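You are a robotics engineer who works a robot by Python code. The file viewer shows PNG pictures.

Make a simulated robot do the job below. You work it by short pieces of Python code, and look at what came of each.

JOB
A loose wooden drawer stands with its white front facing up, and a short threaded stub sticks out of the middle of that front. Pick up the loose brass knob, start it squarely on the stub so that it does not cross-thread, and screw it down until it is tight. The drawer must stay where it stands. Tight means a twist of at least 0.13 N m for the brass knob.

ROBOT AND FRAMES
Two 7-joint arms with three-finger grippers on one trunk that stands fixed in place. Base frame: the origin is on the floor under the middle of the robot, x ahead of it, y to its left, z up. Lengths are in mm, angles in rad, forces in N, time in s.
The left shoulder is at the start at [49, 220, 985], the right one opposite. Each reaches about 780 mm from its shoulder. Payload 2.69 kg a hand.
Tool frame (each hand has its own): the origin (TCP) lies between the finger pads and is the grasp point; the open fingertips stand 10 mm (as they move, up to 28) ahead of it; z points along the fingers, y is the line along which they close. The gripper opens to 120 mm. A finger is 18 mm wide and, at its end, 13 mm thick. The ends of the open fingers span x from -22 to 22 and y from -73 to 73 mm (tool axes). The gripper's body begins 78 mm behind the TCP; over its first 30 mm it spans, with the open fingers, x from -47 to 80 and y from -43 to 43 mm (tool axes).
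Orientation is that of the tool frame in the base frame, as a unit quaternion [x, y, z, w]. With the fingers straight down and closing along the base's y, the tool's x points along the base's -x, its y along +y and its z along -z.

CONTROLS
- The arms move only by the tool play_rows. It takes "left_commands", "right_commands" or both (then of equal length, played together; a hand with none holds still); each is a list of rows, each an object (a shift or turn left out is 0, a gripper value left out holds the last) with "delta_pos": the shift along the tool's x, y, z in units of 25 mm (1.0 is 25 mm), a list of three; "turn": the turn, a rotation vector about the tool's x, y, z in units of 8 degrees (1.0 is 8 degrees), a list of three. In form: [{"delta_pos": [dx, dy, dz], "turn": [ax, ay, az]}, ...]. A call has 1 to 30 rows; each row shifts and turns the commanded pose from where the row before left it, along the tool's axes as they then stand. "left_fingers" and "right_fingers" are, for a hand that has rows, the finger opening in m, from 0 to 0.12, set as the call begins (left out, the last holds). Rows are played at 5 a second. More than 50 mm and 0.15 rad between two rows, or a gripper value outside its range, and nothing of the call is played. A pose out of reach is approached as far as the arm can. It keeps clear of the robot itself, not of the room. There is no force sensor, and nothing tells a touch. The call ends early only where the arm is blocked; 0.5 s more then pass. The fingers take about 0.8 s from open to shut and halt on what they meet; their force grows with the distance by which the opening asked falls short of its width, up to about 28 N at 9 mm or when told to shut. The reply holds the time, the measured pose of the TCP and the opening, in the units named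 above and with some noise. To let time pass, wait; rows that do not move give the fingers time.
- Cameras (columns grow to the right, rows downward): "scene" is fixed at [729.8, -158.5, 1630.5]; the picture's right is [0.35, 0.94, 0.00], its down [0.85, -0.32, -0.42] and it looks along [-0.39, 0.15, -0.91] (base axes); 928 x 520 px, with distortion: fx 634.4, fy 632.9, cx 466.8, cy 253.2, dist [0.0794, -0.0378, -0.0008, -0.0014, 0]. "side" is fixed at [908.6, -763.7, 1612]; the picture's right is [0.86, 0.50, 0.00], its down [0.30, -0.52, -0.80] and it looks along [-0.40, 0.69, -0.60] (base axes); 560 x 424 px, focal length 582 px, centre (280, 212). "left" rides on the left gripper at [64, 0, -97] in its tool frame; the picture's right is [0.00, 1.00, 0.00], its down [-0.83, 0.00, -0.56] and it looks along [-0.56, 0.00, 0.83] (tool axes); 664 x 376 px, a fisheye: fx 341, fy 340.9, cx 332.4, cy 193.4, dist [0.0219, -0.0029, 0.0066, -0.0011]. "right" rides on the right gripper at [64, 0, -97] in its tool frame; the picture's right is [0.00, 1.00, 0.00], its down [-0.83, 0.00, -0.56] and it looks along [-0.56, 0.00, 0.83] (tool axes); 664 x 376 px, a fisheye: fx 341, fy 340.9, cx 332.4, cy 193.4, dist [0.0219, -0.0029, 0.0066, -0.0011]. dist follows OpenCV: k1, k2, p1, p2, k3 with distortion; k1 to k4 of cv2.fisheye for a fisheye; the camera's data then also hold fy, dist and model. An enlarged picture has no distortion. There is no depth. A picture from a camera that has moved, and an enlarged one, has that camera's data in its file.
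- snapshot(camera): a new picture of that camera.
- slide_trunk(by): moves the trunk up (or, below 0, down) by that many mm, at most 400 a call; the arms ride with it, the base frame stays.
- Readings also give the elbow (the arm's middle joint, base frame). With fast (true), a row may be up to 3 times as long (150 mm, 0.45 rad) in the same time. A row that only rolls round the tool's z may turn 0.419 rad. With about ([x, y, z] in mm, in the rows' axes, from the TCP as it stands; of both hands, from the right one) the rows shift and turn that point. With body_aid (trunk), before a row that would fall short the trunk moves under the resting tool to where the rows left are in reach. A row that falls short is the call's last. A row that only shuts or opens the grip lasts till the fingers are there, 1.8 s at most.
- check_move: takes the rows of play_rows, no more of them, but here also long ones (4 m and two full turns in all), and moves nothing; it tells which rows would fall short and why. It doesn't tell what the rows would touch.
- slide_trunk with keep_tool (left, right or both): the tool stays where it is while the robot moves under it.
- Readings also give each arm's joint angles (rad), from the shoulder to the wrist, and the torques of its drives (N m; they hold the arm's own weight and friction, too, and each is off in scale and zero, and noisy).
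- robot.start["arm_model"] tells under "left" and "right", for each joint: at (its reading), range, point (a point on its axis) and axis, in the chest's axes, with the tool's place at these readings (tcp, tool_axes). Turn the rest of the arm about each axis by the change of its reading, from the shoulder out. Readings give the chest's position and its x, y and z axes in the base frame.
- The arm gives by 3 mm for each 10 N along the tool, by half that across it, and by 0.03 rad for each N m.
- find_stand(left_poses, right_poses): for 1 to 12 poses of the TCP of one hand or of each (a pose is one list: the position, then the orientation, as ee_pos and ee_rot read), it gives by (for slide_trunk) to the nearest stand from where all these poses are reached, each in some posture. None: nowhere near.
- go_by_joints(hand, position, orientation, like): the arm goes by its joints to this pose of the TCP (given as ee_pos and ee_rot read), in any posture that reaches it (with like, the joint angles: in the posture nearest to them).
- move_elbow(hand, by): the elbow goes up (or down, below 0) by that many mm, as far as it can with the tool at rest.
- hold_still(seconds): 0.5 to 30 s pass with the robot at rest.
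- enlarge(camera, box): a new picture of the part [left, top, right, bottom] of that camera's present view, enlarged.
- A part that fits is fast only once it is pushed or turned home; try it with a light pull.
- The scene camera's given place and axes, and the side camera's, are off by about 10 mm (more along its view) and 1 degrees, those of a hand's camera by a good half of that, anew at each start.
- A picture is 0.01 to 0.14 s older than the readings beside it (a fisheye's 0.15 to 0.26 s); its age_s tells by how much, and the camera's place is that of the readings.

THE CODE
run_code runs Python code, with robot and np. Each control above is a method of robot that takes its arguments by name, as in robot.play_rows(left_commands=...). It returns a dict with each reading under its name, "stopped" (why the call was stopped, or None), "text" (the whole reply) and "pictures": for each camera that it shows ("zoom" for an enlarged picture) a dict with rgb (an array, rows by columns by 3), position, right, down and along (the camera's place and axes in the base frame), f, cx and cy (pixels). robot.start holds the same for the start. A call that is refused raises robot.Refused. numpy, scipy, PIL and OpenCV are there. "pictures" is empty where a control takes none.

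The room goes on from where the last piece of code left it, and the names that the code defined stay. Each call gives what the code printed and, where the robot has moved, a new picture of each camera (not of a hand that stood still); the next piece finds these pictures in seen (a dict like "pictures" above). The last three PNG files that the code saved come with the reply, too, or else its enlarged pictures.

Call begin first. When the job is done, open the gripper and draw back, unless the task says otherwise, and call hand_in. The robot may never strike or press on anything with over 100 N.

Request:
begin()

```text
The code runs in /workdir/runs/start0.
clock: 0.0
left_ee_pos: [329.6, 99.1, 1126.7]
left_ee_rot: [0.0, 1.0, -0.001, 0.002]
left_opening: 119.7
left_joint angles: [2.96, 0.384, 1.508, 1.347, -0.726, -2.011, 1.136]
left_joint torques: [9.06, 0.88, 4.21, -3.53, -0.05, -0.04, -0.04]
left_elbow: [215.6, 305.2, 1214.1]
right_ee_pos: [358.4, -190.7, 1086.9]
right_ee_rot: [0.0, 1.0, 0.0, 0.0]
right_opening: 120.0
right_joint angles: [2.96, 0.641, 1.346, 1.506, -0.819, -1.967, 0.935]
right_joint torques: [11.21, -2.24, 5.38, -2.37, 0.32, 0.17, 0.06]
right_elbow: [199.3, -373.2, 1185.1]
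trunk travel left (down, up): [-355.0, 83.0]
chest position: [30.7, 0.9, 993.2]
chest axes: [[0.906, -0.0002, -0.4233], [0.0002, 1.0, 0.0], [0.4233, -0.0001, 0.906]]
at 0 s; pictures: scene, right, left, side
```

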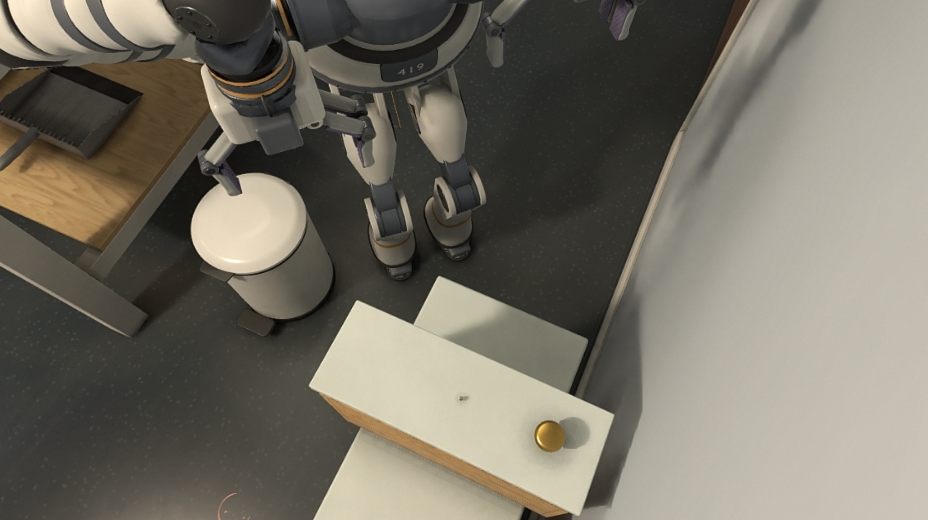

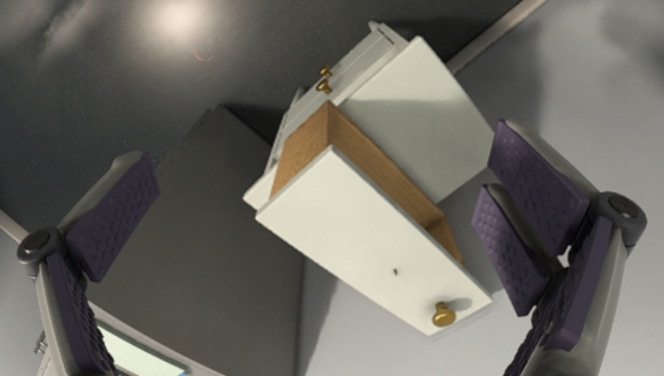

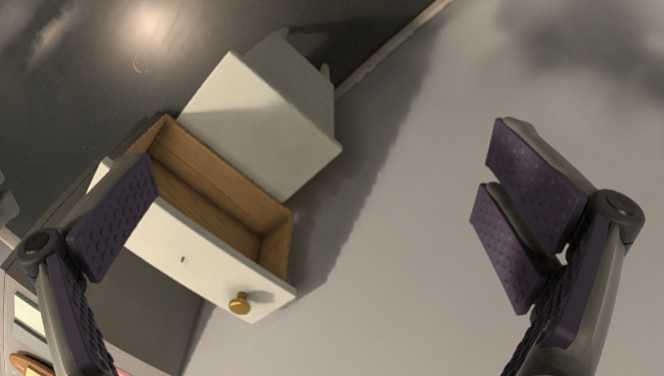

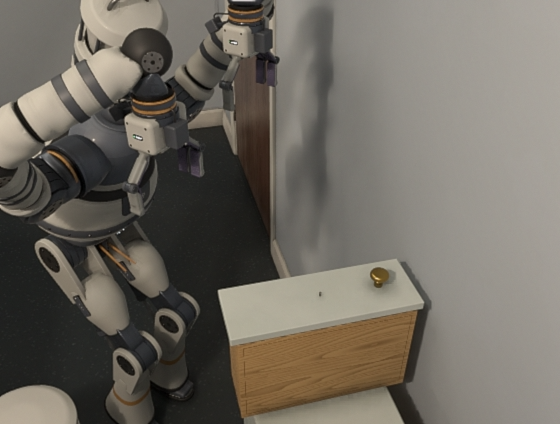

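```python
import numpy as np, cv2
from PIL import Image
print(robot.start.keys())
for k,v in robot.start['pictures'].items():
    print(k,{a:b for a,b in v.items() if a!='rgb'})
print(robot.start['arm_model'])
z1=robot.enlarge(camera='scene',box=[430,370,610,470])
z2=robot.enlarge(camera='side',box=[295,245,415,325])
z3=robot.enlarge(camera='right',box=[370,250,490,340])
for z in (z1,z2,z3): print({a:b for a,b in z['pictures']['zoom'].items() if a!='rgb'}, z['pictures']['zoom']['rgb'].shape)
```

```text
dict_keys(['stopped', 'text', 'clock', 'left_ee_pos', 'left_ee_rot', 'left_opening', 'left_joint angles', 'left_joint torques', 'left_elbow', 'right_ee_pos', 'right_ee_rot', 'right_opening', 'right_joint angles', 'right_joint torques', 'right_elbow', 'trunk travel left (down, up)', 'chest position', 'chest axes', 'pictures', 'arm_model'])
scene {'position': array([ 729.8, -158.5, 1630.5]), 'right': array([0.3519, 0.936 , 0.    ]), 'down': array([ 0.8515, -0.3201, -0.4154]), 'along': array([-0.3888,  0.1462, -0.9097]), 'f': 634.4, 'cx': 466.8, 'cy': 253.2, 'fy': 632.9, 'dist': array([ 0.0794, -0.0378, -0.0008, -0.0014,  0.    ]), 'model': 'radial', 'age_s': 0.042}
right {'position': array([ 295.6, -191.9, 1184.3]), 'right': array([-5.3e-03,  1.0e+00,  8.0e-04]), 'down': array([0.8305, 0.0039, 0.557 ]), 'along': array([ 0.557 ,  0.0037, -0.8305]), 'f': 341.0, 'cx': 332.4, 'cy': 193.4, 'fy': 340.9, 'dist': array([ 0.0219, -0.0029,  0.0066, -0.0011]), 'model': 'fisheye', 'age_s': 0.193}
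left {'position': array([ 264.8,   99.2, 1222.9]), 'right': array([ 0.0041,  1.    , -0.0043]), 'down': array([ 0.8295, -0.001 ,  0.5586]), 'along': array([ 0.5586, -0.0058, -0.8295]), 'f': 341.0, 'cx': 332.4, 'cy': 193.4, 'fy': 340.9, 'dist': array([ 0.0219, -0.0029,  0.0066, -0.0011]), 'model': 'fisheye', 'age_s': 0.238}
side {'position': array([ 908.6, -763.7, 1612. ]), 'right': array([0.8633, 0.5047, 0.    ]), 'down': array([ 0.3032, -0.5186, -0.7995]), 'along': array([-0.4035,  0.6902, -0.6007]), 'f': 582.5, 'cx': 280.0, 'cy': 212.0, 'age_s': 0.047}
{'left': {'at': [2.96008, 0.3845, 1.50727, 1.34757, -0.72536, -2.0101, 1.13551], 'range': [[-1.15192, 2.96706], [-0.40143, 2.56563], [-2.56563, 2.56563], [0.03491, 2.51327], [-2.86234, 2.86234], [-2.00713, 2.00713], [-3.00197, 3.00197]], 'point': [[20.0, 154.2, 0.0], [20.0, 220.2, 0.0], [34.6, 253.0, 79.7], [72.4, 303.2, 275.6], [90.3, 248.9, 345.8], [120.3, 99.2, 446.3], [143.7, 99.1, 396.5]], 'axis': [[0.0, -1.0, 0.0], [-0.9836, 0.0, 0.1806], [-0.1674, -0.375, -0.9118], [0.9773, 0.0589, -0.2037], [-0.1639, 0.8191, -0.5497], [-0.8205, -0.4226, -0.3851], [-0.426, 0.0027, 0.9047]], 'slides': [False, False, False, False, False, False, False], 'tcp': [214.2, 98.6, 246.9], 'tool_axes': [[-0.9047, -0.001, -0.426], [0.0003, 1.0, -0.0028], [0.426, -0.0027, -0.9047]]}, 'right': {'at': [2.96008, 0.63984, 1.34617, 1.50657, -0.81891, -1.96716, 0.93515], 'range': [[-1.15192, 2.96706], [-0.40143, 2.56563], [-2.56563, 2.56563], [0.03491, 2.51327], [-2.86234, 2.86234], [-2.00713, 2.00713], [-3.00197, 3.00197]], 'point': [[20.0, -154.2, 0.0], [20.0, -220.2, 0.0], [32.7, -272.4, 68.9], [71.4, -371.9, 244.8], [103.5, -326.4, 316.2], [164.3, -190.7, 422.5], [187.6, -190.7, 372.7]], 'axis': [[0.0, -1.0, 0.0], [0.9836, 0.0, -0.1806], [0.1449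, -0.597, 0.7891], [-0.9348, 0.1787, 0.3069], [0.3328, 0.7422, 0.5817], [0.7289, -0.5938, 0.3406], [0.4234, 0.0, -0.906]], 'slides': [False, False, False, False, False, False, False], 'tcp': [257.6, -190.7, 222.9], 'tool_axes': [[-0.906, 0.0001, -0.4234], [0.0001, 1.0, 0.0001], [0.4234, 0.0, -0.906]]}}
{'position': array([ 729.8, -158.5, 1630.5]), 'right': array([0.3519, 0.936 , 0.    ]), 'down': array([ 0.8515, -0.3201, -0.4154]), 'along': array([-0.3888,  0.1462, -0.9097]), 'f': 3286.2, 'cx': 190.0, 'cy': -601.0, 'age_s': 0.042} (518, 928, 3)
{'position': array([ 908.6, -763.7, 1612. ]), 'right': array([0.8633, 0.5047, 0.    ]), 'down': array([ 0.3032, -0.5186, -0.7995]), 'along': array([-0.4035,  0.6902, -0.6007]), 'f': 2718.2, 'cx': -70.0, 'cy': -128.7, 'age_s': 0.047} (424, 560, 3)
{'position': array([ 295.6, -191.9, 1184.3]), 'right': array([-5.3e-03,  1.0e+00,  8.0e-04]), 'down': array([0.8305, 0.0039, 0.557 ]), 'along': array([ 0.557 ,  0.0037, -0.8305]), 'f': 1589.5, 'cx': -177.7, 'cy': -193.0, 'age_s': 0.193} (664, 664, 3)
at 0 s; pictures: 002_zoom.png, 003_zoom.png, 004_zoom.png
```

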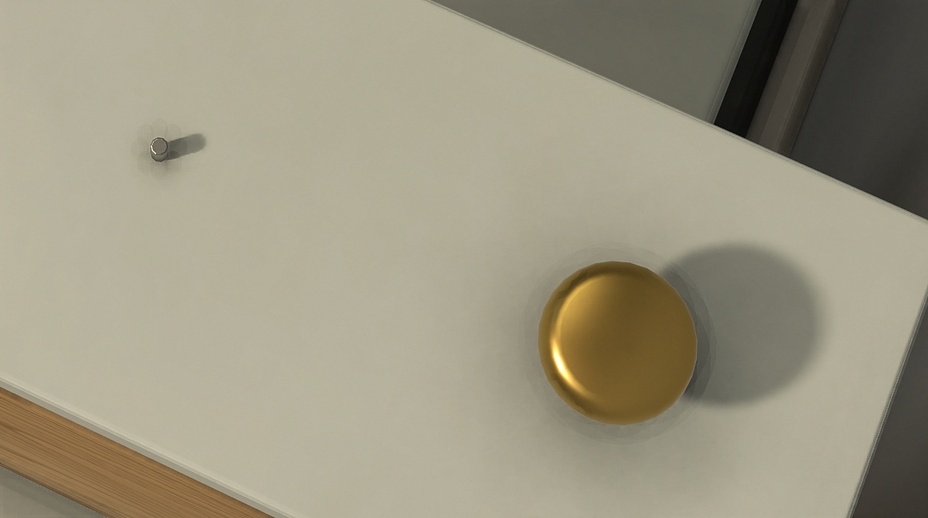

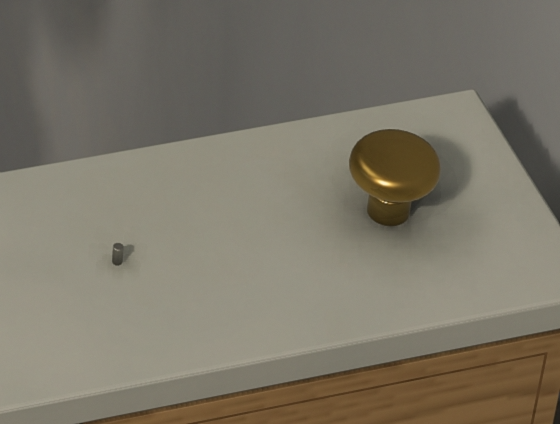

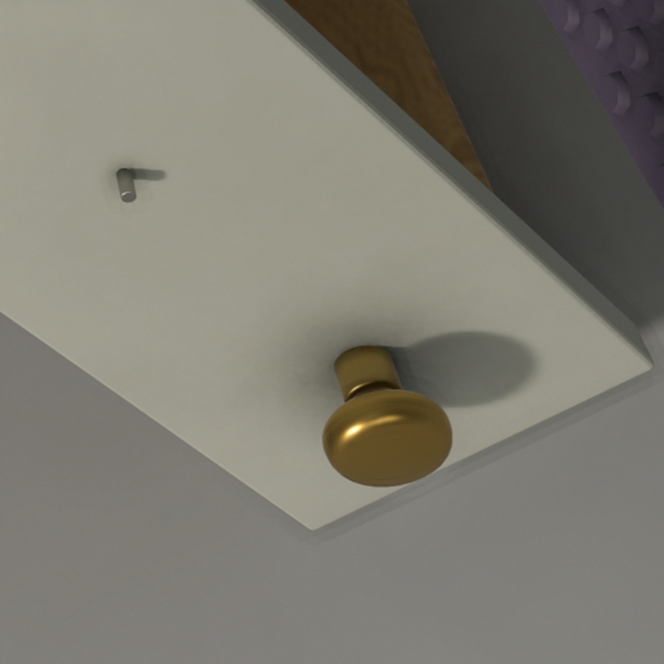

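```python
from scipy.spatial.transform import Rotation as Rot
def ray(p,u,v):
    if 'dist' in p and p.get('model')=='fisheye':
        K=np.array([[p['f'],0,p['cx']],[0,p['fy'],p['cy']],[0,0,1.]])
        x,y=cv2.fisheye.undistortPoints(np.array([[[u,v]]],float),K,np.array(p['dist'],float))[0,0]
    elif 'dist' in p:
        K=np.array([[p['f'],0,p['cx']],[0,p['fy'],p['cy']],[0,0,1.]])
        x,y=cv2.undistortPoints(np.array([[[u,v]]],float),K,np.array(p['dist'],float))[0,0]
    else:
        x,y=(u-p['cx'])/p['f'],(v-p['cy'])/p['f']
    d=x*p['right']+y*p['down']+p['along']
    return np.array(p['position'],float),d/np.linalg.norm(d)
def tri(rays):
    A=np.zeros((3,3));b=np.zeros(3)
    for o,d in rays:
        M=np.eye(3)-np.outer(d,d);A+=M;b+=M@o
    X=np.linalg.solve(A,b)
    return X,[round(float(np.linalg.norm(np.cross(X-o,d))),2) for o,d in rays]
def onz(r,z):
    o,d=r;return o+d*(z-o[2])/d[2]
def proj(p,X):
    d=np.array(X,float)-p['position'];c=np.array([d@p['right'],d@p['down'],d@p['along']])
    if 'dist' in p:
        K=np.array([[p['f'],0,p['cx']],[0,p['fy'],p['cy']],[0,0,1.]])
        if p['model']=='fisheye':
            return cv2.fisheye.projectPoints(c.reshape(1,1,3),np.zeros(3),np.zeros(3),K,np.array(p['dist'],float))[0].ravel()
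        return cv2.projectPoints(c.reshape(1,1,3),np.zeros(3),np.zeros(3),K,np.array(p['dist'],float))[0].ravel()
    return np.array([p['cx']+p['f']*c[0]/c[2],p['cy']+p['f']*c[1]/c[2]])
np.set_printoptions(precision=3,suppress=True,linewidth=160)
Z1,Z2,Z3=[z['pictures']['zoom'] for z in (z1,z2,z3)]
P=robot.start['pictures']
print('stub tip',tri([ray(Z1,159,147),ray(Z2,118,246),ray(Z3,128,197),ray(P['left'],183,262)]))
print('stub base',tri([ray(Z1,160,153),ray(Z2,117,262),ray(Z3,124,174),ray(P['left'],183,257)]))
print('knob top',tri([ray(Z1,617,340),ray(Z2,395,158),ray(Z3,389,447),ray(P['left'],239,307)]))
print('knob base',tri([ray(Z2,388,211),ray(Z3,362,363)]))
print('c1',tri([ray(P['scene'],358,301),ray(P['side'],219,290),ray(P['right'],331,146)]))
print('c2',tri([ray(P['scene'],309,386),ray(P['side'],230,338),ray(P['right'],256,216)]))
print('c3',tri([ray(P['scene'],614,414),ray(P['side'],397,260),ray(P['right'],492,301),ray(P['left'],296,293)]))
print('c4',tri([ray(P['scene'],579,514),ray(P['side'],425,301),ray(P['right'],430,336),ray(P['left'],254,323)]))
```

```text
stub tip (array([ 597.124, -113.269,  906.349]), [10.19, 10.92, 1.96, 2.95])
stub base (array([ 596.5  , -113.821,  898.588]), [9.92, 11.69, 2.49, 5.15])
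knob top (array([672.07 , -38.844, 924.51 ]), [10.39, 11.54, 2.83, 4.37])
knob base (array([682.731, -34.359, 893.177]), [0.32, 0.32])
c1 (array([ 437.748, -188.384,  893.508]), [8.65, 9.93, 3.94])
c2 (array([ 518.33 , -270.04 ,  896.893]), [7.86, 8.78, 2.97])
c3 (array([674.382,  44.171, 893.952]), [12.07, 12.84, 5.07, 5.73])
c4 (array([755.053, -35.891, 896.389]), [12.16, 12.75, 3.51, 3.78])
at 0 s; pictures: none, as the robot has not moved
```

```python
for uv in [(745,0),(683,131),(583,390)]:
    print(uv,onz(ray(P['scene'],*uv),0),onz(ray(P['scene'],*uv),80))
def qdown(yaw_deg):
    # tool x azimuth = 180+yaw
    R=Rot.from_euler('z',yaw_deg,degrees=True)*Rot.from_quat([0,1,0,0])
    return R.as_quat().tolist()
for yaw in (-90,-45,0,45,90,135,180):
    for name,p in (('knob',[672,-39,920]),('stub',[597,-113,920])):
        try:
            r=robot.find_stand(right_poses=[p+qdown(yaw)])
            l=robot.find_stand(left_poses=[p+qdown(yaw)])
            print(yaw,name,'R',r['text'],'| L',l['text'])
        except Exception as e: print(yaw,name,e)
```

```text
(745, 0) [-515.685 1311.235   -0.   ] [-454.576 1239.123   80.   ]
(683, 131) [-119.735  868.86     0.   ] [-78.053 818.453  80.   ]
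(583, 390) [498.878 246.259   0.   ] [510.208 226.4    80.   ]
-90 knob R by: None | L by: None
-90 stub R by: None | L by: None
-45 knob R by: None | L by: None
-45 stub R by: None | L by: None
0 knob R by: None | L by: None
0 stub R by: None | L by: None
45 knob R by: None | L by: None
45 stub R by: None | L by: None
90 knob R by: None | L by: None
90 stub R by: None | L by: None
135 knob R by: None | L by: None
135 stub R by: None | L by: None
180 knob R by: None | L by: None
180 stub R by: None | L by: None
at 0 s; pictures: scene, side
```

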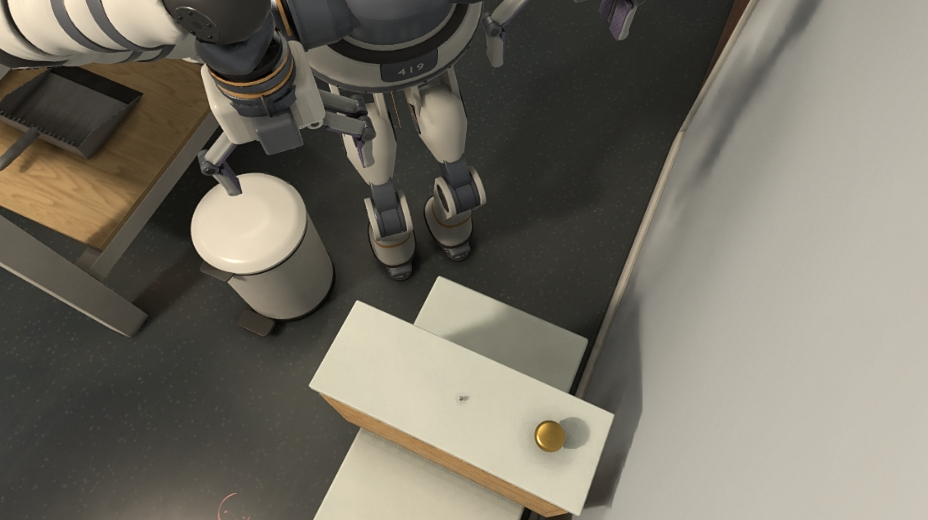

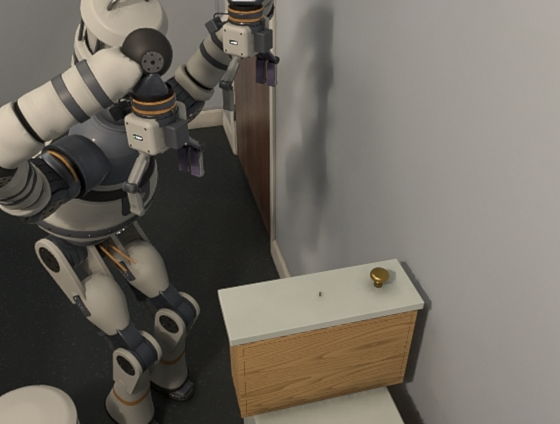

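```python
for x in (480,500,520,540,560,570,580,590,600):
    r=robot.find_stand(right_poses=[[x,-113,920]+qdown(0)])
    print(x,r['text'])
def Rtilt(az_deg,tilt_deg,roll_deg):
    # fingers lean from straight down toward azimuth az by tilt; roll about tool z. roll 0: camera (tool x) toward the robot/below
    R=Rot.from_euler('z',az_deg,degrees=True)*Rot.from_euler('y',-tilt_deg,degrees=True)*Rot.from_quat([0,1,0,0])*Rot.from_euler('z',roll_deg,degrees=True)
    return R
print(Rtilt(0,30,0).as_matrix())
for name,p,azr,azl in (('knob',[672,-39,920],16,-22),('stub',[597,-113,920],11,-31)):
    for t in (3,5,8,10,15,20,25,30,40,50,60,75,90):
        out=[]
        for roll in (0,180):
            out.append(robot.find_stand(right_poses=[p+Rtilt(azr,t,roll).as_quat().tolist()])['text'])
            out.append(robot.find_stand(left_poses=[p+Rtilt(azl,t,roll).as_quat().tolist()])['text'])
        print(name,t,out)
```

```text
480 by: 0.0
500 by: 0.0
520 by: 0.0
540 by: 0.0
560 by: None
570 by: None
580 by: None
590 by: None
600 by: None
[[-0.866  0.     0.5  ]
 [ 0.     1.     0.   ]
 [-0.5    0.    -0.866]]
knob 3 ['by: None', 'by: None', 'by: None', 'by: None']
knob 5 ['by: None', 'by: None', 'by: None', 'by: None']
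knob 8 ['by: None', 'by: None', 'by: None', 'by: None']
knob 10 ['by: None', 'by: None', 'by: None', 'by: None']
knob 15 ['by: None', 'by: None', 'by: None', 'by: None']
knob 20 ['by: None', 'by: None', 'by: None', 'by: None']
knob 25 ['by: None', 'by: None', 'by: None', 'by: None']
knob 30 ['by: None', 'by: None', 'by: None', 'by: None']
knob 40 ['by: 0.0', 'by: None', 'by: 0.0', 'by: None']
knob 50 ['by: 0.0', 'by: 0.0', 'by: 0.0', 'by: 0.0']
knob 60 ['by: 0.0', 'by: 0.0', 'by: 0.0', 'by: 0.0']
knob 75 ['by: 0.0', 'by: -100.0', 'by: 0.0', 'by: -100.0']
knob 90 ['by: 0.0', 'by: -100.0', 'by: 0.0', 'by: -100.0']
stub 3 ['by: None', 'by: None', 'by: None', 'by: None']
stub 5 ['by: None', 'by: None', 'by: None', 'by: None']
stub 8 ['by: None', 'by: None', 'by: None', 'by: None']
stub 10 ['by: None', 'by: None', 'by: None', 'by: None']
stub 15 ['by: 0.0', 'by: None', 'by: 0.0', 'by: None']
stub 20 ['by: 0.0', 'by: None', 'by: 0.0', 'by: None']
stub 25 ['by: 0.0', 'by: None', 'by: 0.0', 'by: None']
stub 30 ['by: 0.0', 'by: None', 'by: 0.0', 'by: None']
stub 40 ['by: 0.0', 'by: 0.0', 'by: 0.0', 'by: 0.0']
stub 50 ['by: 0.0', 'by: 0.0', 'by: 0.0', 'by: 0.0']
stub 60 ['by: 0.0', 'by: 0.0', 'by: 0.0', 'by: 0.0']
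stub 75 ['by: 0.0', 'by: 0.0', 'by: 0.0', 'by: 0.0']
stub 90 ['by: 0.0', 'by: 0.0', 'by: 0.0', 'by: 0.0']
at 0 s; pictures: scene, side
```

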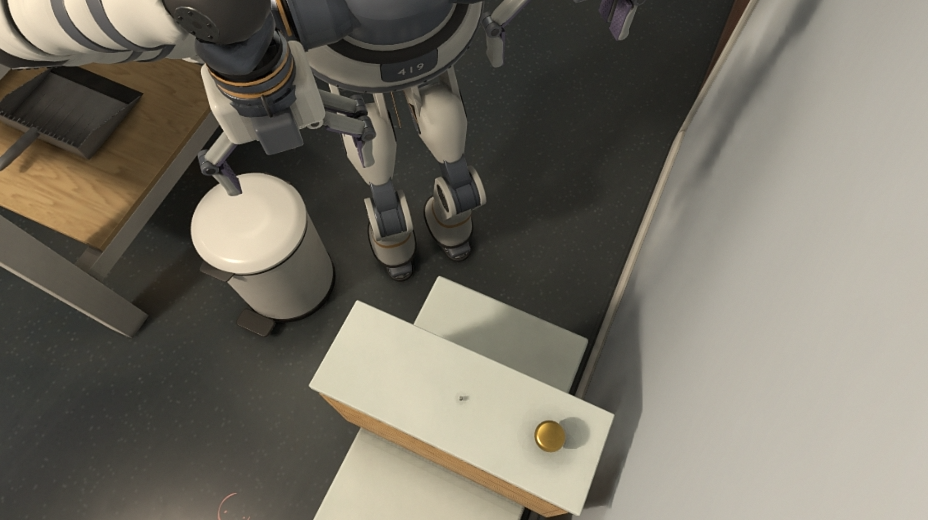

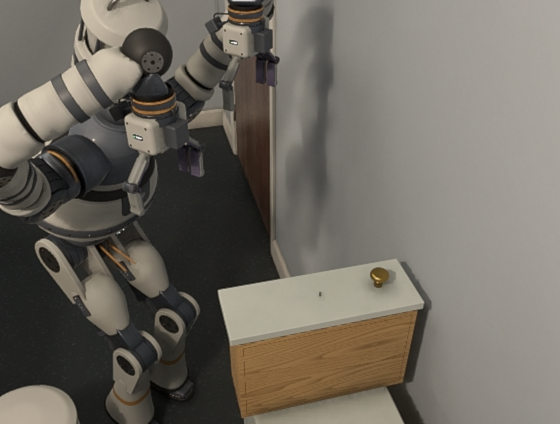

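```python
import time
last=dict(robot.start)
def pose(h,r=None):
    r=r or last
    return np.array(r[h+'_ee_pos'],float),Rot.from_quat(r[h+'_ee_rot'])
def rows_between(p0,R0,poses):
    rows=[]
    for p,R in poses:
        rows.append({'delta_pos':(R0.inv().apply(np.array(p)-p0)/25).tolist(),'turn':((R0.inv()*R).as_rotvec()/np.radians(8)).tolist()})
        p0,R0=np.array(p,float),R
    return rows
def interp(p0,R0,p1,R1,step=20,astep=0.1,nmin=1):
    p1=np.array(p1,float)
    rv=(R0.inv()*R1).as_rotvec()
    n=max(nmin,int(np.ceil(np.linalg.norm(p1-p0)/step)),int(np.ceil(np.linalg.norm(rv)/astep)))
    return [(p0+(p1-p0)*i/n,R0*Rot.from_rotvec(rv*i/n)) for i in range(1,n+1)]
p0,R0=pose('right')
tg=np.array([560,-130,1000.]);Rt=Rtilt(16,40,0)
rows=rows_between(p0,R0,interp(p0,R0,tg,Rt))
r=robot.check_move(right_commands=rows)
print(len(rows),r)
print(robot.start['right_ee_rot'],robot.start['right_ee_pos'])
```

```text
12 {'stopped': None, 'text': 'every row is in reach', 'every row is in reach': '', 'pictures': {}}
[0.0, 1.0, 0.0, 0.0] [358.4, -190.7, 1086.9]
at 0 s; pictures: scene, side
```

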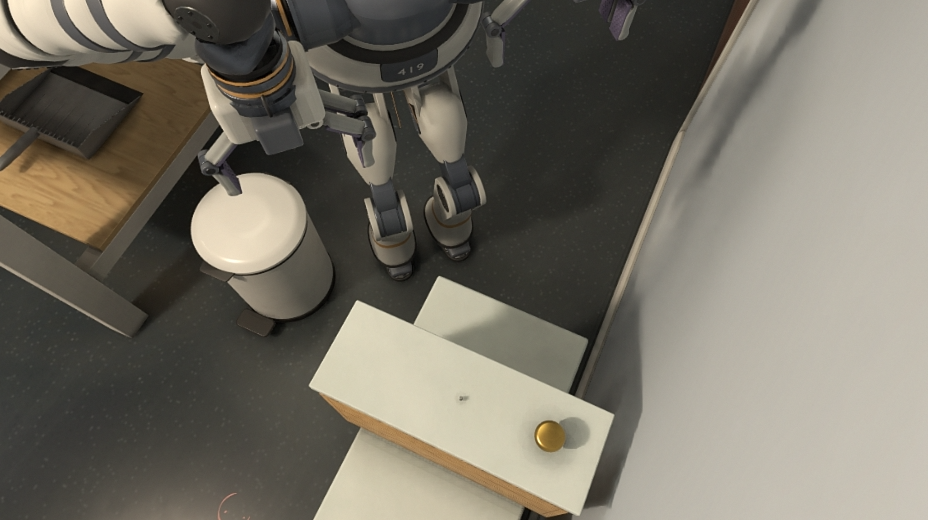

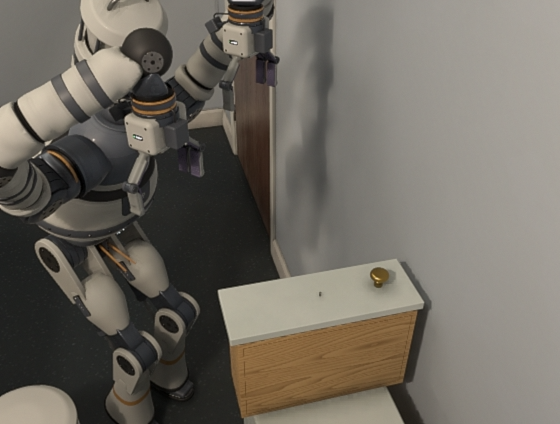

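```python
cmd={h:pose(h,robot.start) for h in ('left','right')}
def upd(r):
    global last
    last={**last,**{k:v for k,v in r.items() if k!='pictures'}}
    return r
def play(h,poses,fingers=None,quiet=False):
    r=None
    for i in range(0,len(poses),30):
        ch=poses[i:i+30]
        rows=rows_between(*cmd[h],ch)
        kw={h+'_commands':rows}
        if fingers is not None: kw[h+'_fingers']=fingers/1000
        r=upd(robot.play_rows(**kw))
        cmd[h]=(np.array(ch[-1][0],float),ch[-1][1])
        if r['stopped']:
            print('STOPPED',r['stopped']);cmd[h]=pose(h);break
    if not quiet: rep(h)
    return r
def rep(h):
    p,R=pose(h)
    print(h,'t',last['clock'],'pos',p,'err',p-cmd[h][0],'rot err(deg,base)',np.degrees((R*cmd[h][1].inv()).as_rotvec()),'open',last[h+'_opening'])
def goto(h,p,R,fingers=None,step=20,astep=0.1,quiet=False,hold=0):
    ps=interp(*cmd[h],p,R,step,astep)
    return play(h,ps+[ps[-1]]*hold,fingers,quiet)
r=goto('right',tg,Rt)
print(r['text'])
```

```text
right t 3.0 pos [ 561.1 -129.5  999.2] err [ 1.1  0.5 -0.8] rot err(deg,base) [ 0.182  0.01  -0.037] open 120.0
clock: 3.0
left_ee_pos: [329.4, 99.0, 1126.8]
left_ee_rot: [0.0, 1.0, 0.0, 0.002]
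left_opening: 119.7
left_joint angles: [2.962, 0.384, 1.508, 1.346, -0.726, -2.011, 1.134]
left_joint torques: [8.96, 1.12, 4.31, -3.82, -0.04, -0.02, -0.08]
left_elbow: [213.2, 304.2, 1211.1]
right_ee_pos: [561.1, -129.5, 999.2]
right_ee_rot: [-0.13, 0.931, 0.049, 0.339]
right_opening: 120.0
right_joint angles: [2.578, 0.658, 1.408, 1.653, -1.574, -1.199, 0.766]
right_joint torques: [14.25, -0.93, 7.42, -1.57, -0.32, 0.88, 0.12]
right_elbow: [260.1, -377.0, 1113.6]
right joints allow a turn about the tool's z of: [2.094, -3.665]
trunk travel left (down, up): [-355.0, 83.0]
chest position: [30.7, 0.9, 992.9]
chest axes: [[0.9058, 0.0, -0.4236], [0.0, 1.0, 0.0001], [0.4236, 0.0, 0.9058]]
at 3 s; pictures: scene, right, side
```

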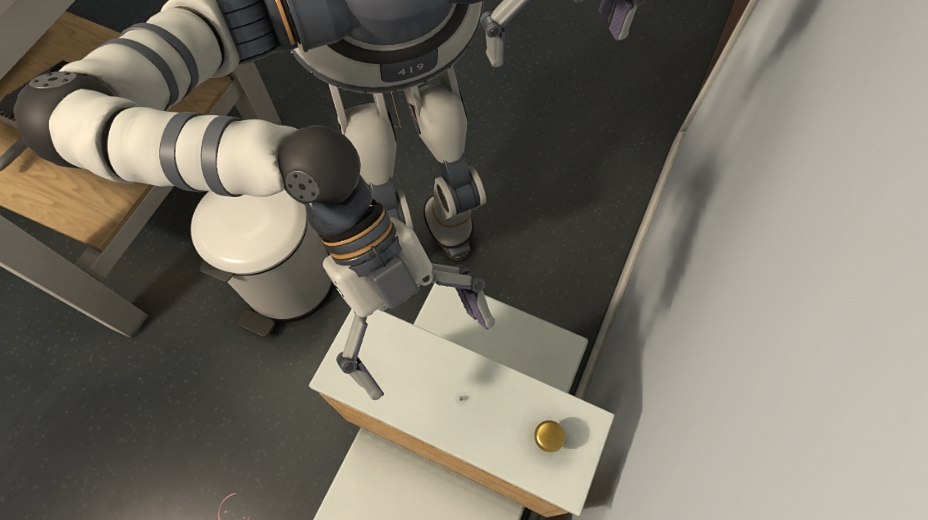

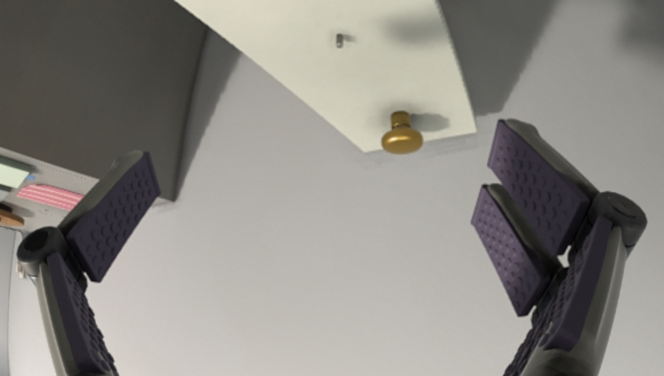

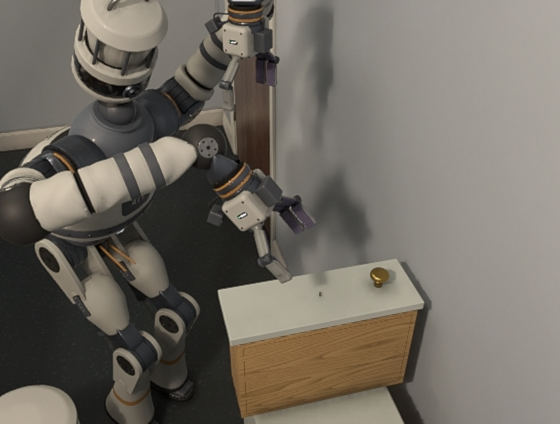

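```python
import pickle
views=[]
def zoom_at(cam,X,half,full=None):
    p=full or robot.snapshot(camera=cam)['pictures'][cam]
    u,v=proj(p,X);H,W=p['rgb'].shape[:2]
    u=min(max(u,half),W-half);v=min(max(v,half),H-half)
    r=robot.enlarge(camera=cam,box=[int(u-half),int(v-half),int(u+half),int(v+half)])
    return r['pictures']['zoom']
stub=np.array([597,-113,900.]);knob=np.array([672,-39,910.])
def record(h='right'):
    upd(robot.hold_still(seconds=0.5))
    s=robot.snapshot(camera=h)
    f=s['pictures'][h]
    v={'full':f,'pose':pose(h),'stub':zoom_at(h,stub,40,f),'knob':zoom_at(h,knob,55,f),'cmd':cmd[h]}
    views.append(v);return v
def montage(ims,name,cols=3,size=None):
    ims=[np.asarray(i) for i in ims]
    if size: ims=[cv2.resize(i,(size,int(size*i.shape[0]/i.shape[1])),interpolation=cv2.INTER_AREA) for i in ims]
    H=max(i.shape[0] for i in ims);W=max(i.shape[1] for i in ims)
    rws=(len(ims)+cols-1)//cols
    M=np.zeros((H*rws,W*min(cols,len(ims)),3),np.uint8)
    for k,i in enumerate(ims):
        M[(k//cols)*H:(k//cols)*H+i.shape[0],(k%cols)*W:(k%cols)*W+i.shape[1]]=i
    Image.fromarray(M).save(name)
record()
s=robot.snapshot(camera='right');print({k:v for k,v in s.items() if k!='pictures'})
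cand=[([570,-120,970],Rtilt(11,20,0)),([570,-95,970],Rtilt(-25,25,0)),([580,-135,970],Rtilt(55,25,0)),([590,-120,965],Rtilt(40,40,0)),([530,-110,965],Rtilt(0,35,0))]
for p,R in cand:
    c=robot.check_move(right_commands=rows_between(*cmd['right'],interp(*cmd['right'],p,R)))
    if 'every row is in reach' not in c['text']: print(p,c['text']);continue
    goto('right',p,R);record()
montage([v['full']['rgb'] for v in views],'a.png',2)
montage([v['stub']['rgb'] for v in views],'b.png',3,442)
montage([v['knob']['rgb'] for v in views],'c.png',3,442)
```

```text
{'stopped': None, 'text': 'taken', 'taken': ''}
right t 4.7 pos [ 570.8 -118.3  968.7] err [ 0.8  1.7 -1.3] rot err(deg,base) [-0.122 -0.034  0.283] open 120.0
right t 7.0 pos [570.  -95.8 969.8] err [ 0.  -0.8 -0.2] rot err(deg,base) [ 0.103  0.238 -0.314] open 120.0
right t 10.7 pos [ 579.2 -134.   968.7] err [-0.8  1.  -1.3] rot err(deg,base) [-0.181  0.002  0.259] open 120.0
right t 12.4 pos [ 589.8 -119.   963.7] err [-0.2  1.  -1.3] rot err(deg,base) [ 0.063  0.109 -0.272] open 120.0
right t 15.0 pos [ 530.3 -111.2  963.7] err [ 0.3 -1.2 -1.3] rot err(deg,base) [-0.034 -0.022  0.109] open 120.0
at 16 s; pictures: scene, right, side, a.png, b.png, c.png
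```

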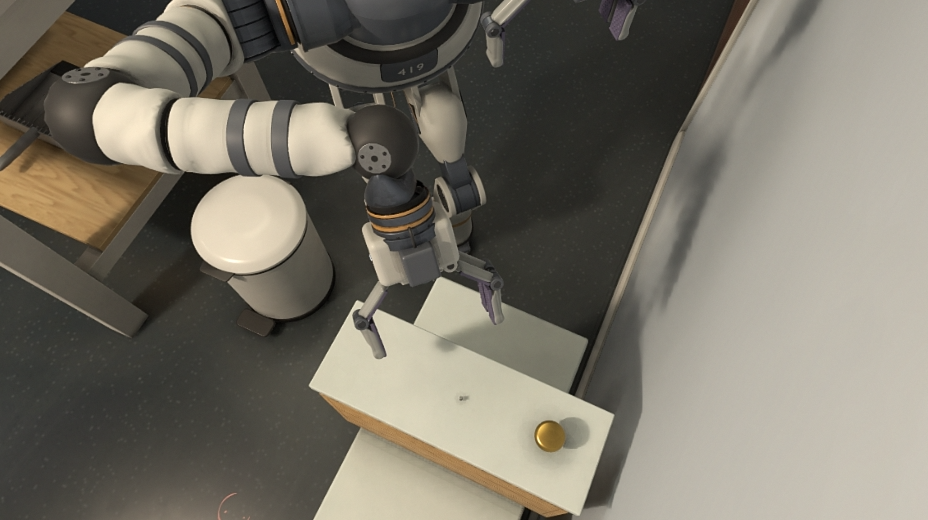

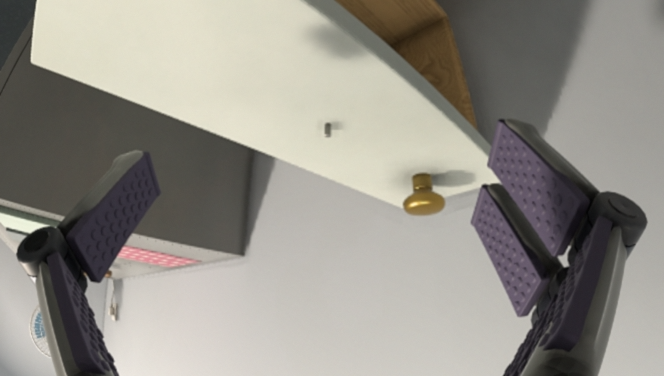

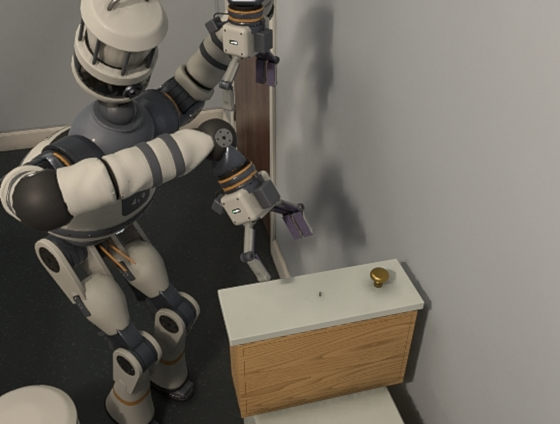

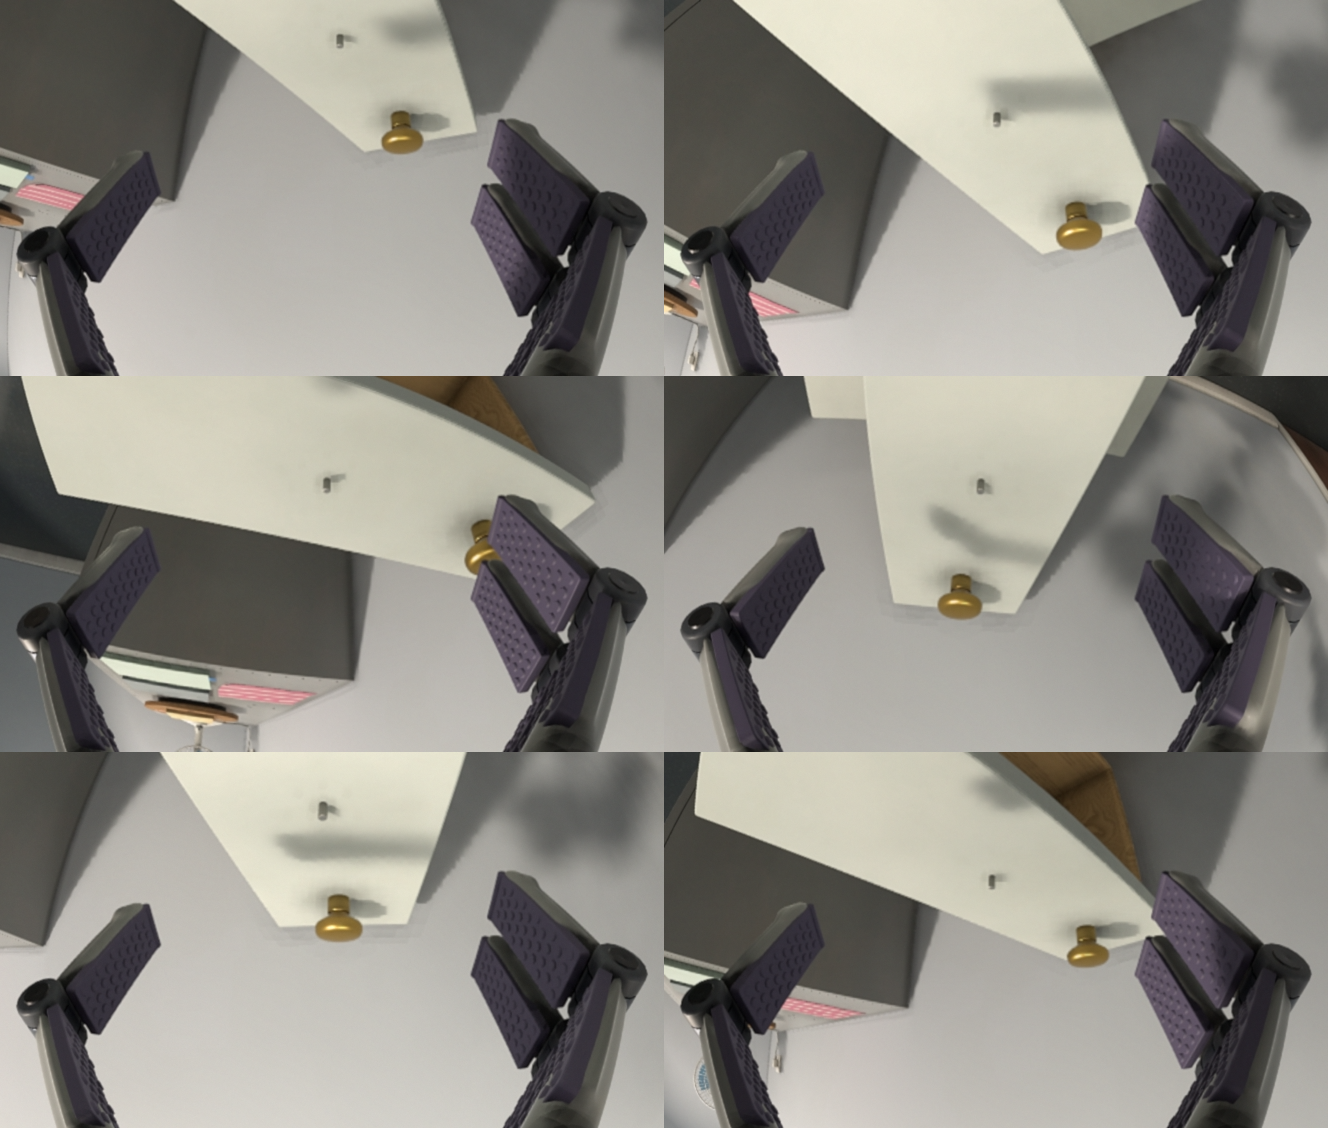

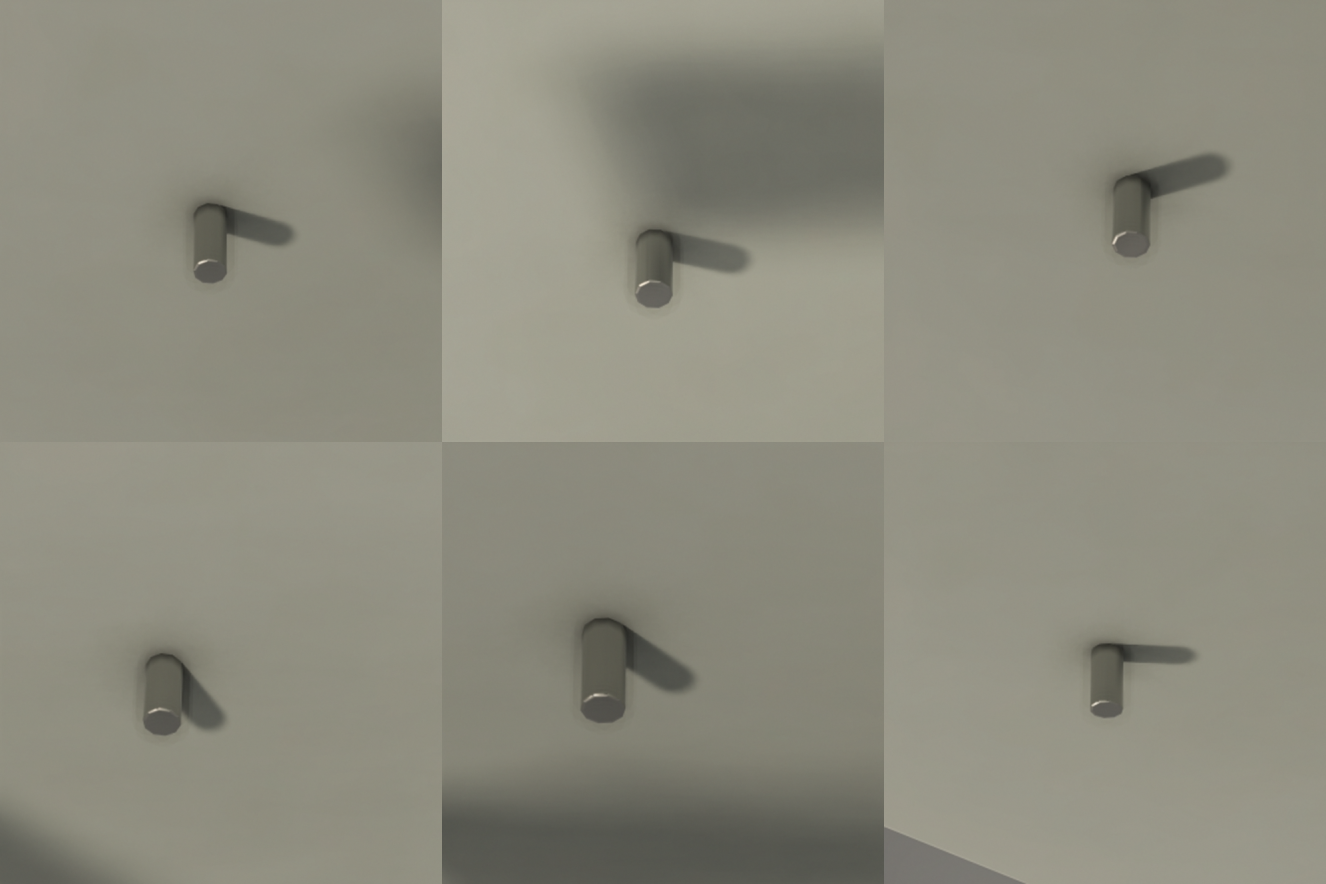

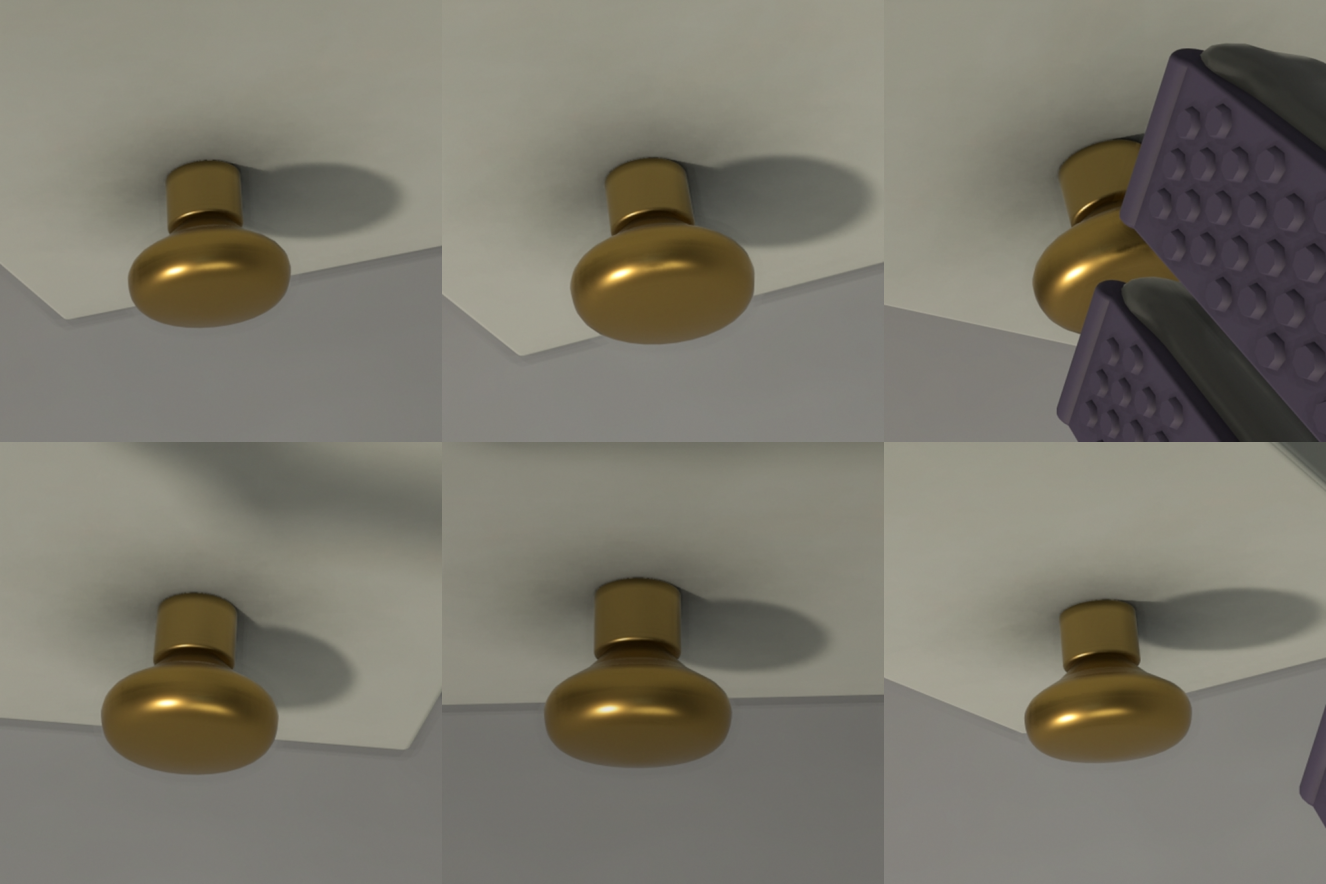

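```python
from scipy.optimize import least_squares
S=664/442
def T(u,v): return ((u+.5)*S-.5,(v+.5)*S-.5)
obs=[]
tip=[(210,271.5),(212,294),(246.5,244.5),(162,280),(161,266.5),(222.5,267.5)]
base=[(209.5,214),(212,243.5),(247.5,188),(164,225),(162,190),(223,210)]
for i in range(6):
    obs.append(('tip',i,views[i]['stub'],T(*tip[i]),1.5));obs.append(('base',i,views[i]['stub'],T(*base[i]),3))
for i,uv in {0:(209.5,277),1:(221,284.5),3:(190,276),4:(196,272),5:(224.5,274.5)}.items(): obs.append(('head',i,views[i]['knob'],T(*uv),4))
obs+= [('c4',0,views[0]['knob'],T(66,319.5),3),('c4',1,views[1]['knob'],T(79,355.5),3),('c3',3,views[3]['knob'],T(407,307),3)]
for n,i,uv in [('c3',0,(476,132)),('c3',2,(594,501-376)),('c3',4,(409,924-752)),('c4',3,(893-664,602-376)),('c4',4,(281,926-752)),('c2',2,(58,493-376)),('c2',5,(695-664,814-752))]:
    obs.append((n,i,views[i]['full'],uv,1.0))
for v in views:
    p,R=v['pose'];f=v['full']
    print(R.inv().apply(f['position']-p),R.inv().apply(f['along']),R.inv().apply(f['right']), v['stub']['position']-f['position'], v['stub']['along']-f['along'],v['stub']['f'])
def corr(p,x,e=None):
    # apply a mount correction x (shift, rotvec in camera axes)
    C=np.c_[p['right'],p['down'],p['along']]
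    q=dict(p);q['position']=p['position']+C@x[:3]
    C2=C@Rot.from_rotvec(x[3:6]).as_matrix()
    if e is not None:
        q['position']=q['position']+e[:3];C2=Rot.from_rotvec(e[3:]).as_matrix()@C2
    q['right'],q['down'],q['along']=C2.T
    return q
names=['tip','base','head','c2','c3','c4']
init={'tip':[597,-113,906],'base':[597,-113,898],'head':[672,-39,920],'c2':[518,-270,896],'c3':[674,44,895],'c4':[755,-36,896]}
def res(x):
    pts=dict(zip(names,x[6:6+3*len(names)].reshape(-1,3)));E=x[6+3*len(names):].reshape(-1,6)
    r=[x[:3]/6,x[3:6]/0.012,(E[:,:3]/0.2).ravel(),(E[:,3:]/0.001).ravel()]
    for n,i,p,uv,s in obs: r.append((proj(corr(p,x[:6],E[i]),pts[n])-uv)/s)
    return np.concatenate(r)
x0=np.r_[np.zeros(6),np.ravel([init[n] for n in names]),np.zeros(6*len(views))]
sol=least_squares(res,x0,x_scale='jac')
cov=np.linalg.inv(sol.jac.T@sol.jac);sd=np.sqrt(np.diag(cov))
print('cost',sol.cost,'mount',sol.x[:3],np.degrees(sol.x[3:6]),sd[:3],np.degrees(sd[3:6]))
for k,n in enumerate(names): print(n,sol.x[6+3*k:9+3*k],sd[6+3*k:9+3*k])
print(res(sol.x)[6+36:].reshape(-1,2).T)
XR=sol.x[:6].copy()
```

```text
[ 61.953  -0.36  -96.283] [-0.554  0.003  0.832] [ 0.004  1.    -0.001] [0. 0. 0.] [0. 0. 0.] 2272.5
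[ 60.725  -1.317 -96.969] [-0.556  0.006  0.831] [ 0.007  1.    -0.003] [0. 0. 0.] [0. 0. 0.] 2477.0
[ 63.976   0.73  -96.202] [-0.556  0.003  0.831] [0.006 1.    0.   ] [0. 0. 0.] [0. 0. 0.] 2477.0
[ 64.017  -0.728 -98.526] [-0.555  0.     0.832] [0.003 1.    0.002] [0. 0. 0.] [0. 0. 0.] 2477.0
[ 64.004  -1.279 -96.634] [-0.553  0.001  0.833] [0.005 1.    0.003] [0. 0. 0.] [0. 0. 0.] 2404.9
[ 61.088  -2.05  -97.024] [-0.555  0.003  0.832] [ 0.003  1.    -0.001] [0. 0. 0.] [0. 0. 0.] 2477.0
cost 33.33023690199984 mount [ 6.038 -0.069 10.781] [ 0.781 -0.28  -0.521] [0.929 1.309 1.21 ] [0.271 0.31  0.235]
tip [ 603.117 -108.004  900.138] [0.297 0.384 1.652]
base [ 603.144 -108.071  891.973] [0.345 0.397 1.725]
head [679.75  -31.795 912.613] [1.322 1.124 1.812]
c2 [ 525.036 -265.929  894.428] [1.781 2.668 2.109]
c3 [680.81   49.361 888.041] [1.694 2.126 2.297]
c4 [767.737 -28.999 884.451] [3.553 1.907 2.729]
[[-0.173 -0.038 -0.165  0.064 -0.051  0.104 -0.784 -0.166  0.508  0.251  0.434  0.237  0.361 -0.448 -0.214  0.173  0.163  0.387  0.006  0.046  1.344 -0.563
  -1.478  1.283 -1.585 -0.474  0.5  ]
 [-0.703  0.054 -0.983 -0.718  0.778  1.071  0.515  0.094  0.369 -0.147 -0.196 -0.33   0.766 -0.392 -0.742  0.899 -0.586  0.244  0.317  0.167  0.151 -0.847
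   0.669 -0.639 -0.274  0.901 -0.664]]
at 16 s; pictures: none, as the robot has not moved
```

```python
for i in range(6):
    r=upd(robot.hold_still(seconds=0.5))
    f=robot.snapshot(camera='right')['pictures']['right']
    print(r['right_ee_pos'],r['right_ee_rot'],r['right_joint angles'],r['right_joint torques'],f['position'],f['along'],r['chest position'])
for v in views:
    p,R=v['pose'];f=v['full'];pc,Rc=v['cmd']
    print(p-pc,np.degrees((R*Rc.inv()).as_rotvec()), f['position']-(p+R.apply([62.6,-0.8,-97])),f['position']-(pc+Rc.apply([62.6,-0.8,-97])))
```

```text
[529.1, -109.5, 964.8] [-0.002, 0.954, 0.002, 0.3] [2.587, 0.541, 1.368, 1.74, -1.634, -1.36, 1.206] [14.48, 0.15, 7.28, -1.94, -0.44, 0.47, 0.07] [ 423.3 -111.9 1009.2] [ 0.932  0.006 -0.363] [31.4, 0.7, 993.7]
[529.1, -109.5, 964.8] [-0.001, 0.953, 0.0, 0.301] [2.587, 0.541, 1.368, 1.74, -1.635, -1.36, 1.206] [14.49, -0.06, 7.33, -1.95, -0.43, 0.44, 0.1] [ 423.4 -111.9 1009.2] [ 0.932  0.006 -0.363] [31.4, 0.7, 993.7]
[529.1, -109.5, 964.8] [-0.001, 0.953, 0.0, 0.301] [2.587, 0.541, 1.368, 1.74, -1.634, -1.36, 1.206] [14.43, -0.37, 7.35, -1.98, -0.43, 0.46, 0.09] [ 423.4 -111.9 1009.3] [ 0.932  0.006 -0.363] [31.4, 0.7, 993.7]
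[529.1, -109.5, 964.8] [-0.001, 0.953, 0.0, 0.301] [2.587, 0.541, 1.37, 1.74, -1.635, -1.36, 1.206] [14.5, -0.23, 7.28, -1.83, -0.44, 0.47, 0.09] [ 423.4 -111.9 1009.3] [ 0.932  0.006 -0.363] [31.4, 0.7, 993.7]
[529.1, -109.5, 964.8] [-0.001, 0.953, 0.0, 0.301] [2.587, 0.541, 1.37, 1.74, -1.635, -1.36, 1.206] [14.45, -0.11, 7.31, -2.1, -0.45, 0.47, 0.09] [ 423.4 -111.9 1009.3] [ 0.932  0.006 -0.363] [31.4, 0.7, 993.7]
[529.1, -109.5, 964.8] [-0.001, 0.953, 0.0, 0.301] [2.587, 0.541, 1.37, 1.74, -1.634, -1.36, 1.206] [14.52, -0.13, 7.29, -1.85, -0.42, 0.47, 0.09] [ 423.4 -111.9 1009.3] [ 0.932  0.006 -0.363] [31.4, 0.7, 993.7]
[ 1.3  0.5 -1.3] [ 0.125 -0.146  0.185] [ 0.796  0.689 -0.129] [ 2.111  0.773 -1.768]
[-0.7  0.7 -0.5] [-0.193 -0.268  0.147] [ 1.836 -0.162  0.621] [ 0.858  0.54  -0.24 ]
[ 0.  -0.7 -0.3] [ 0.055  0.134 -0.199] [-0.175  1.774 -1.303] [ 0.111  1.323 -1.356]
[-0.6  1.2 -1.3] [-0.149  0.047  0.009] [-1.164 -1.537  0.79 ] [-1.7   -0.186 -0.256]
[-0.4  0.9 -1.2] [0.205 0.119 0.041] [-0.337 -0.903 -1.186] [-0.616 -0.185 -2.468]
[-0.9  0.5 -0.1] [-0.069 -0.022  0.218] [ 1.229 -1.245  0.889] [ 0.316 -1.1    0.748]
at 19 s; pictures: scene, side
```

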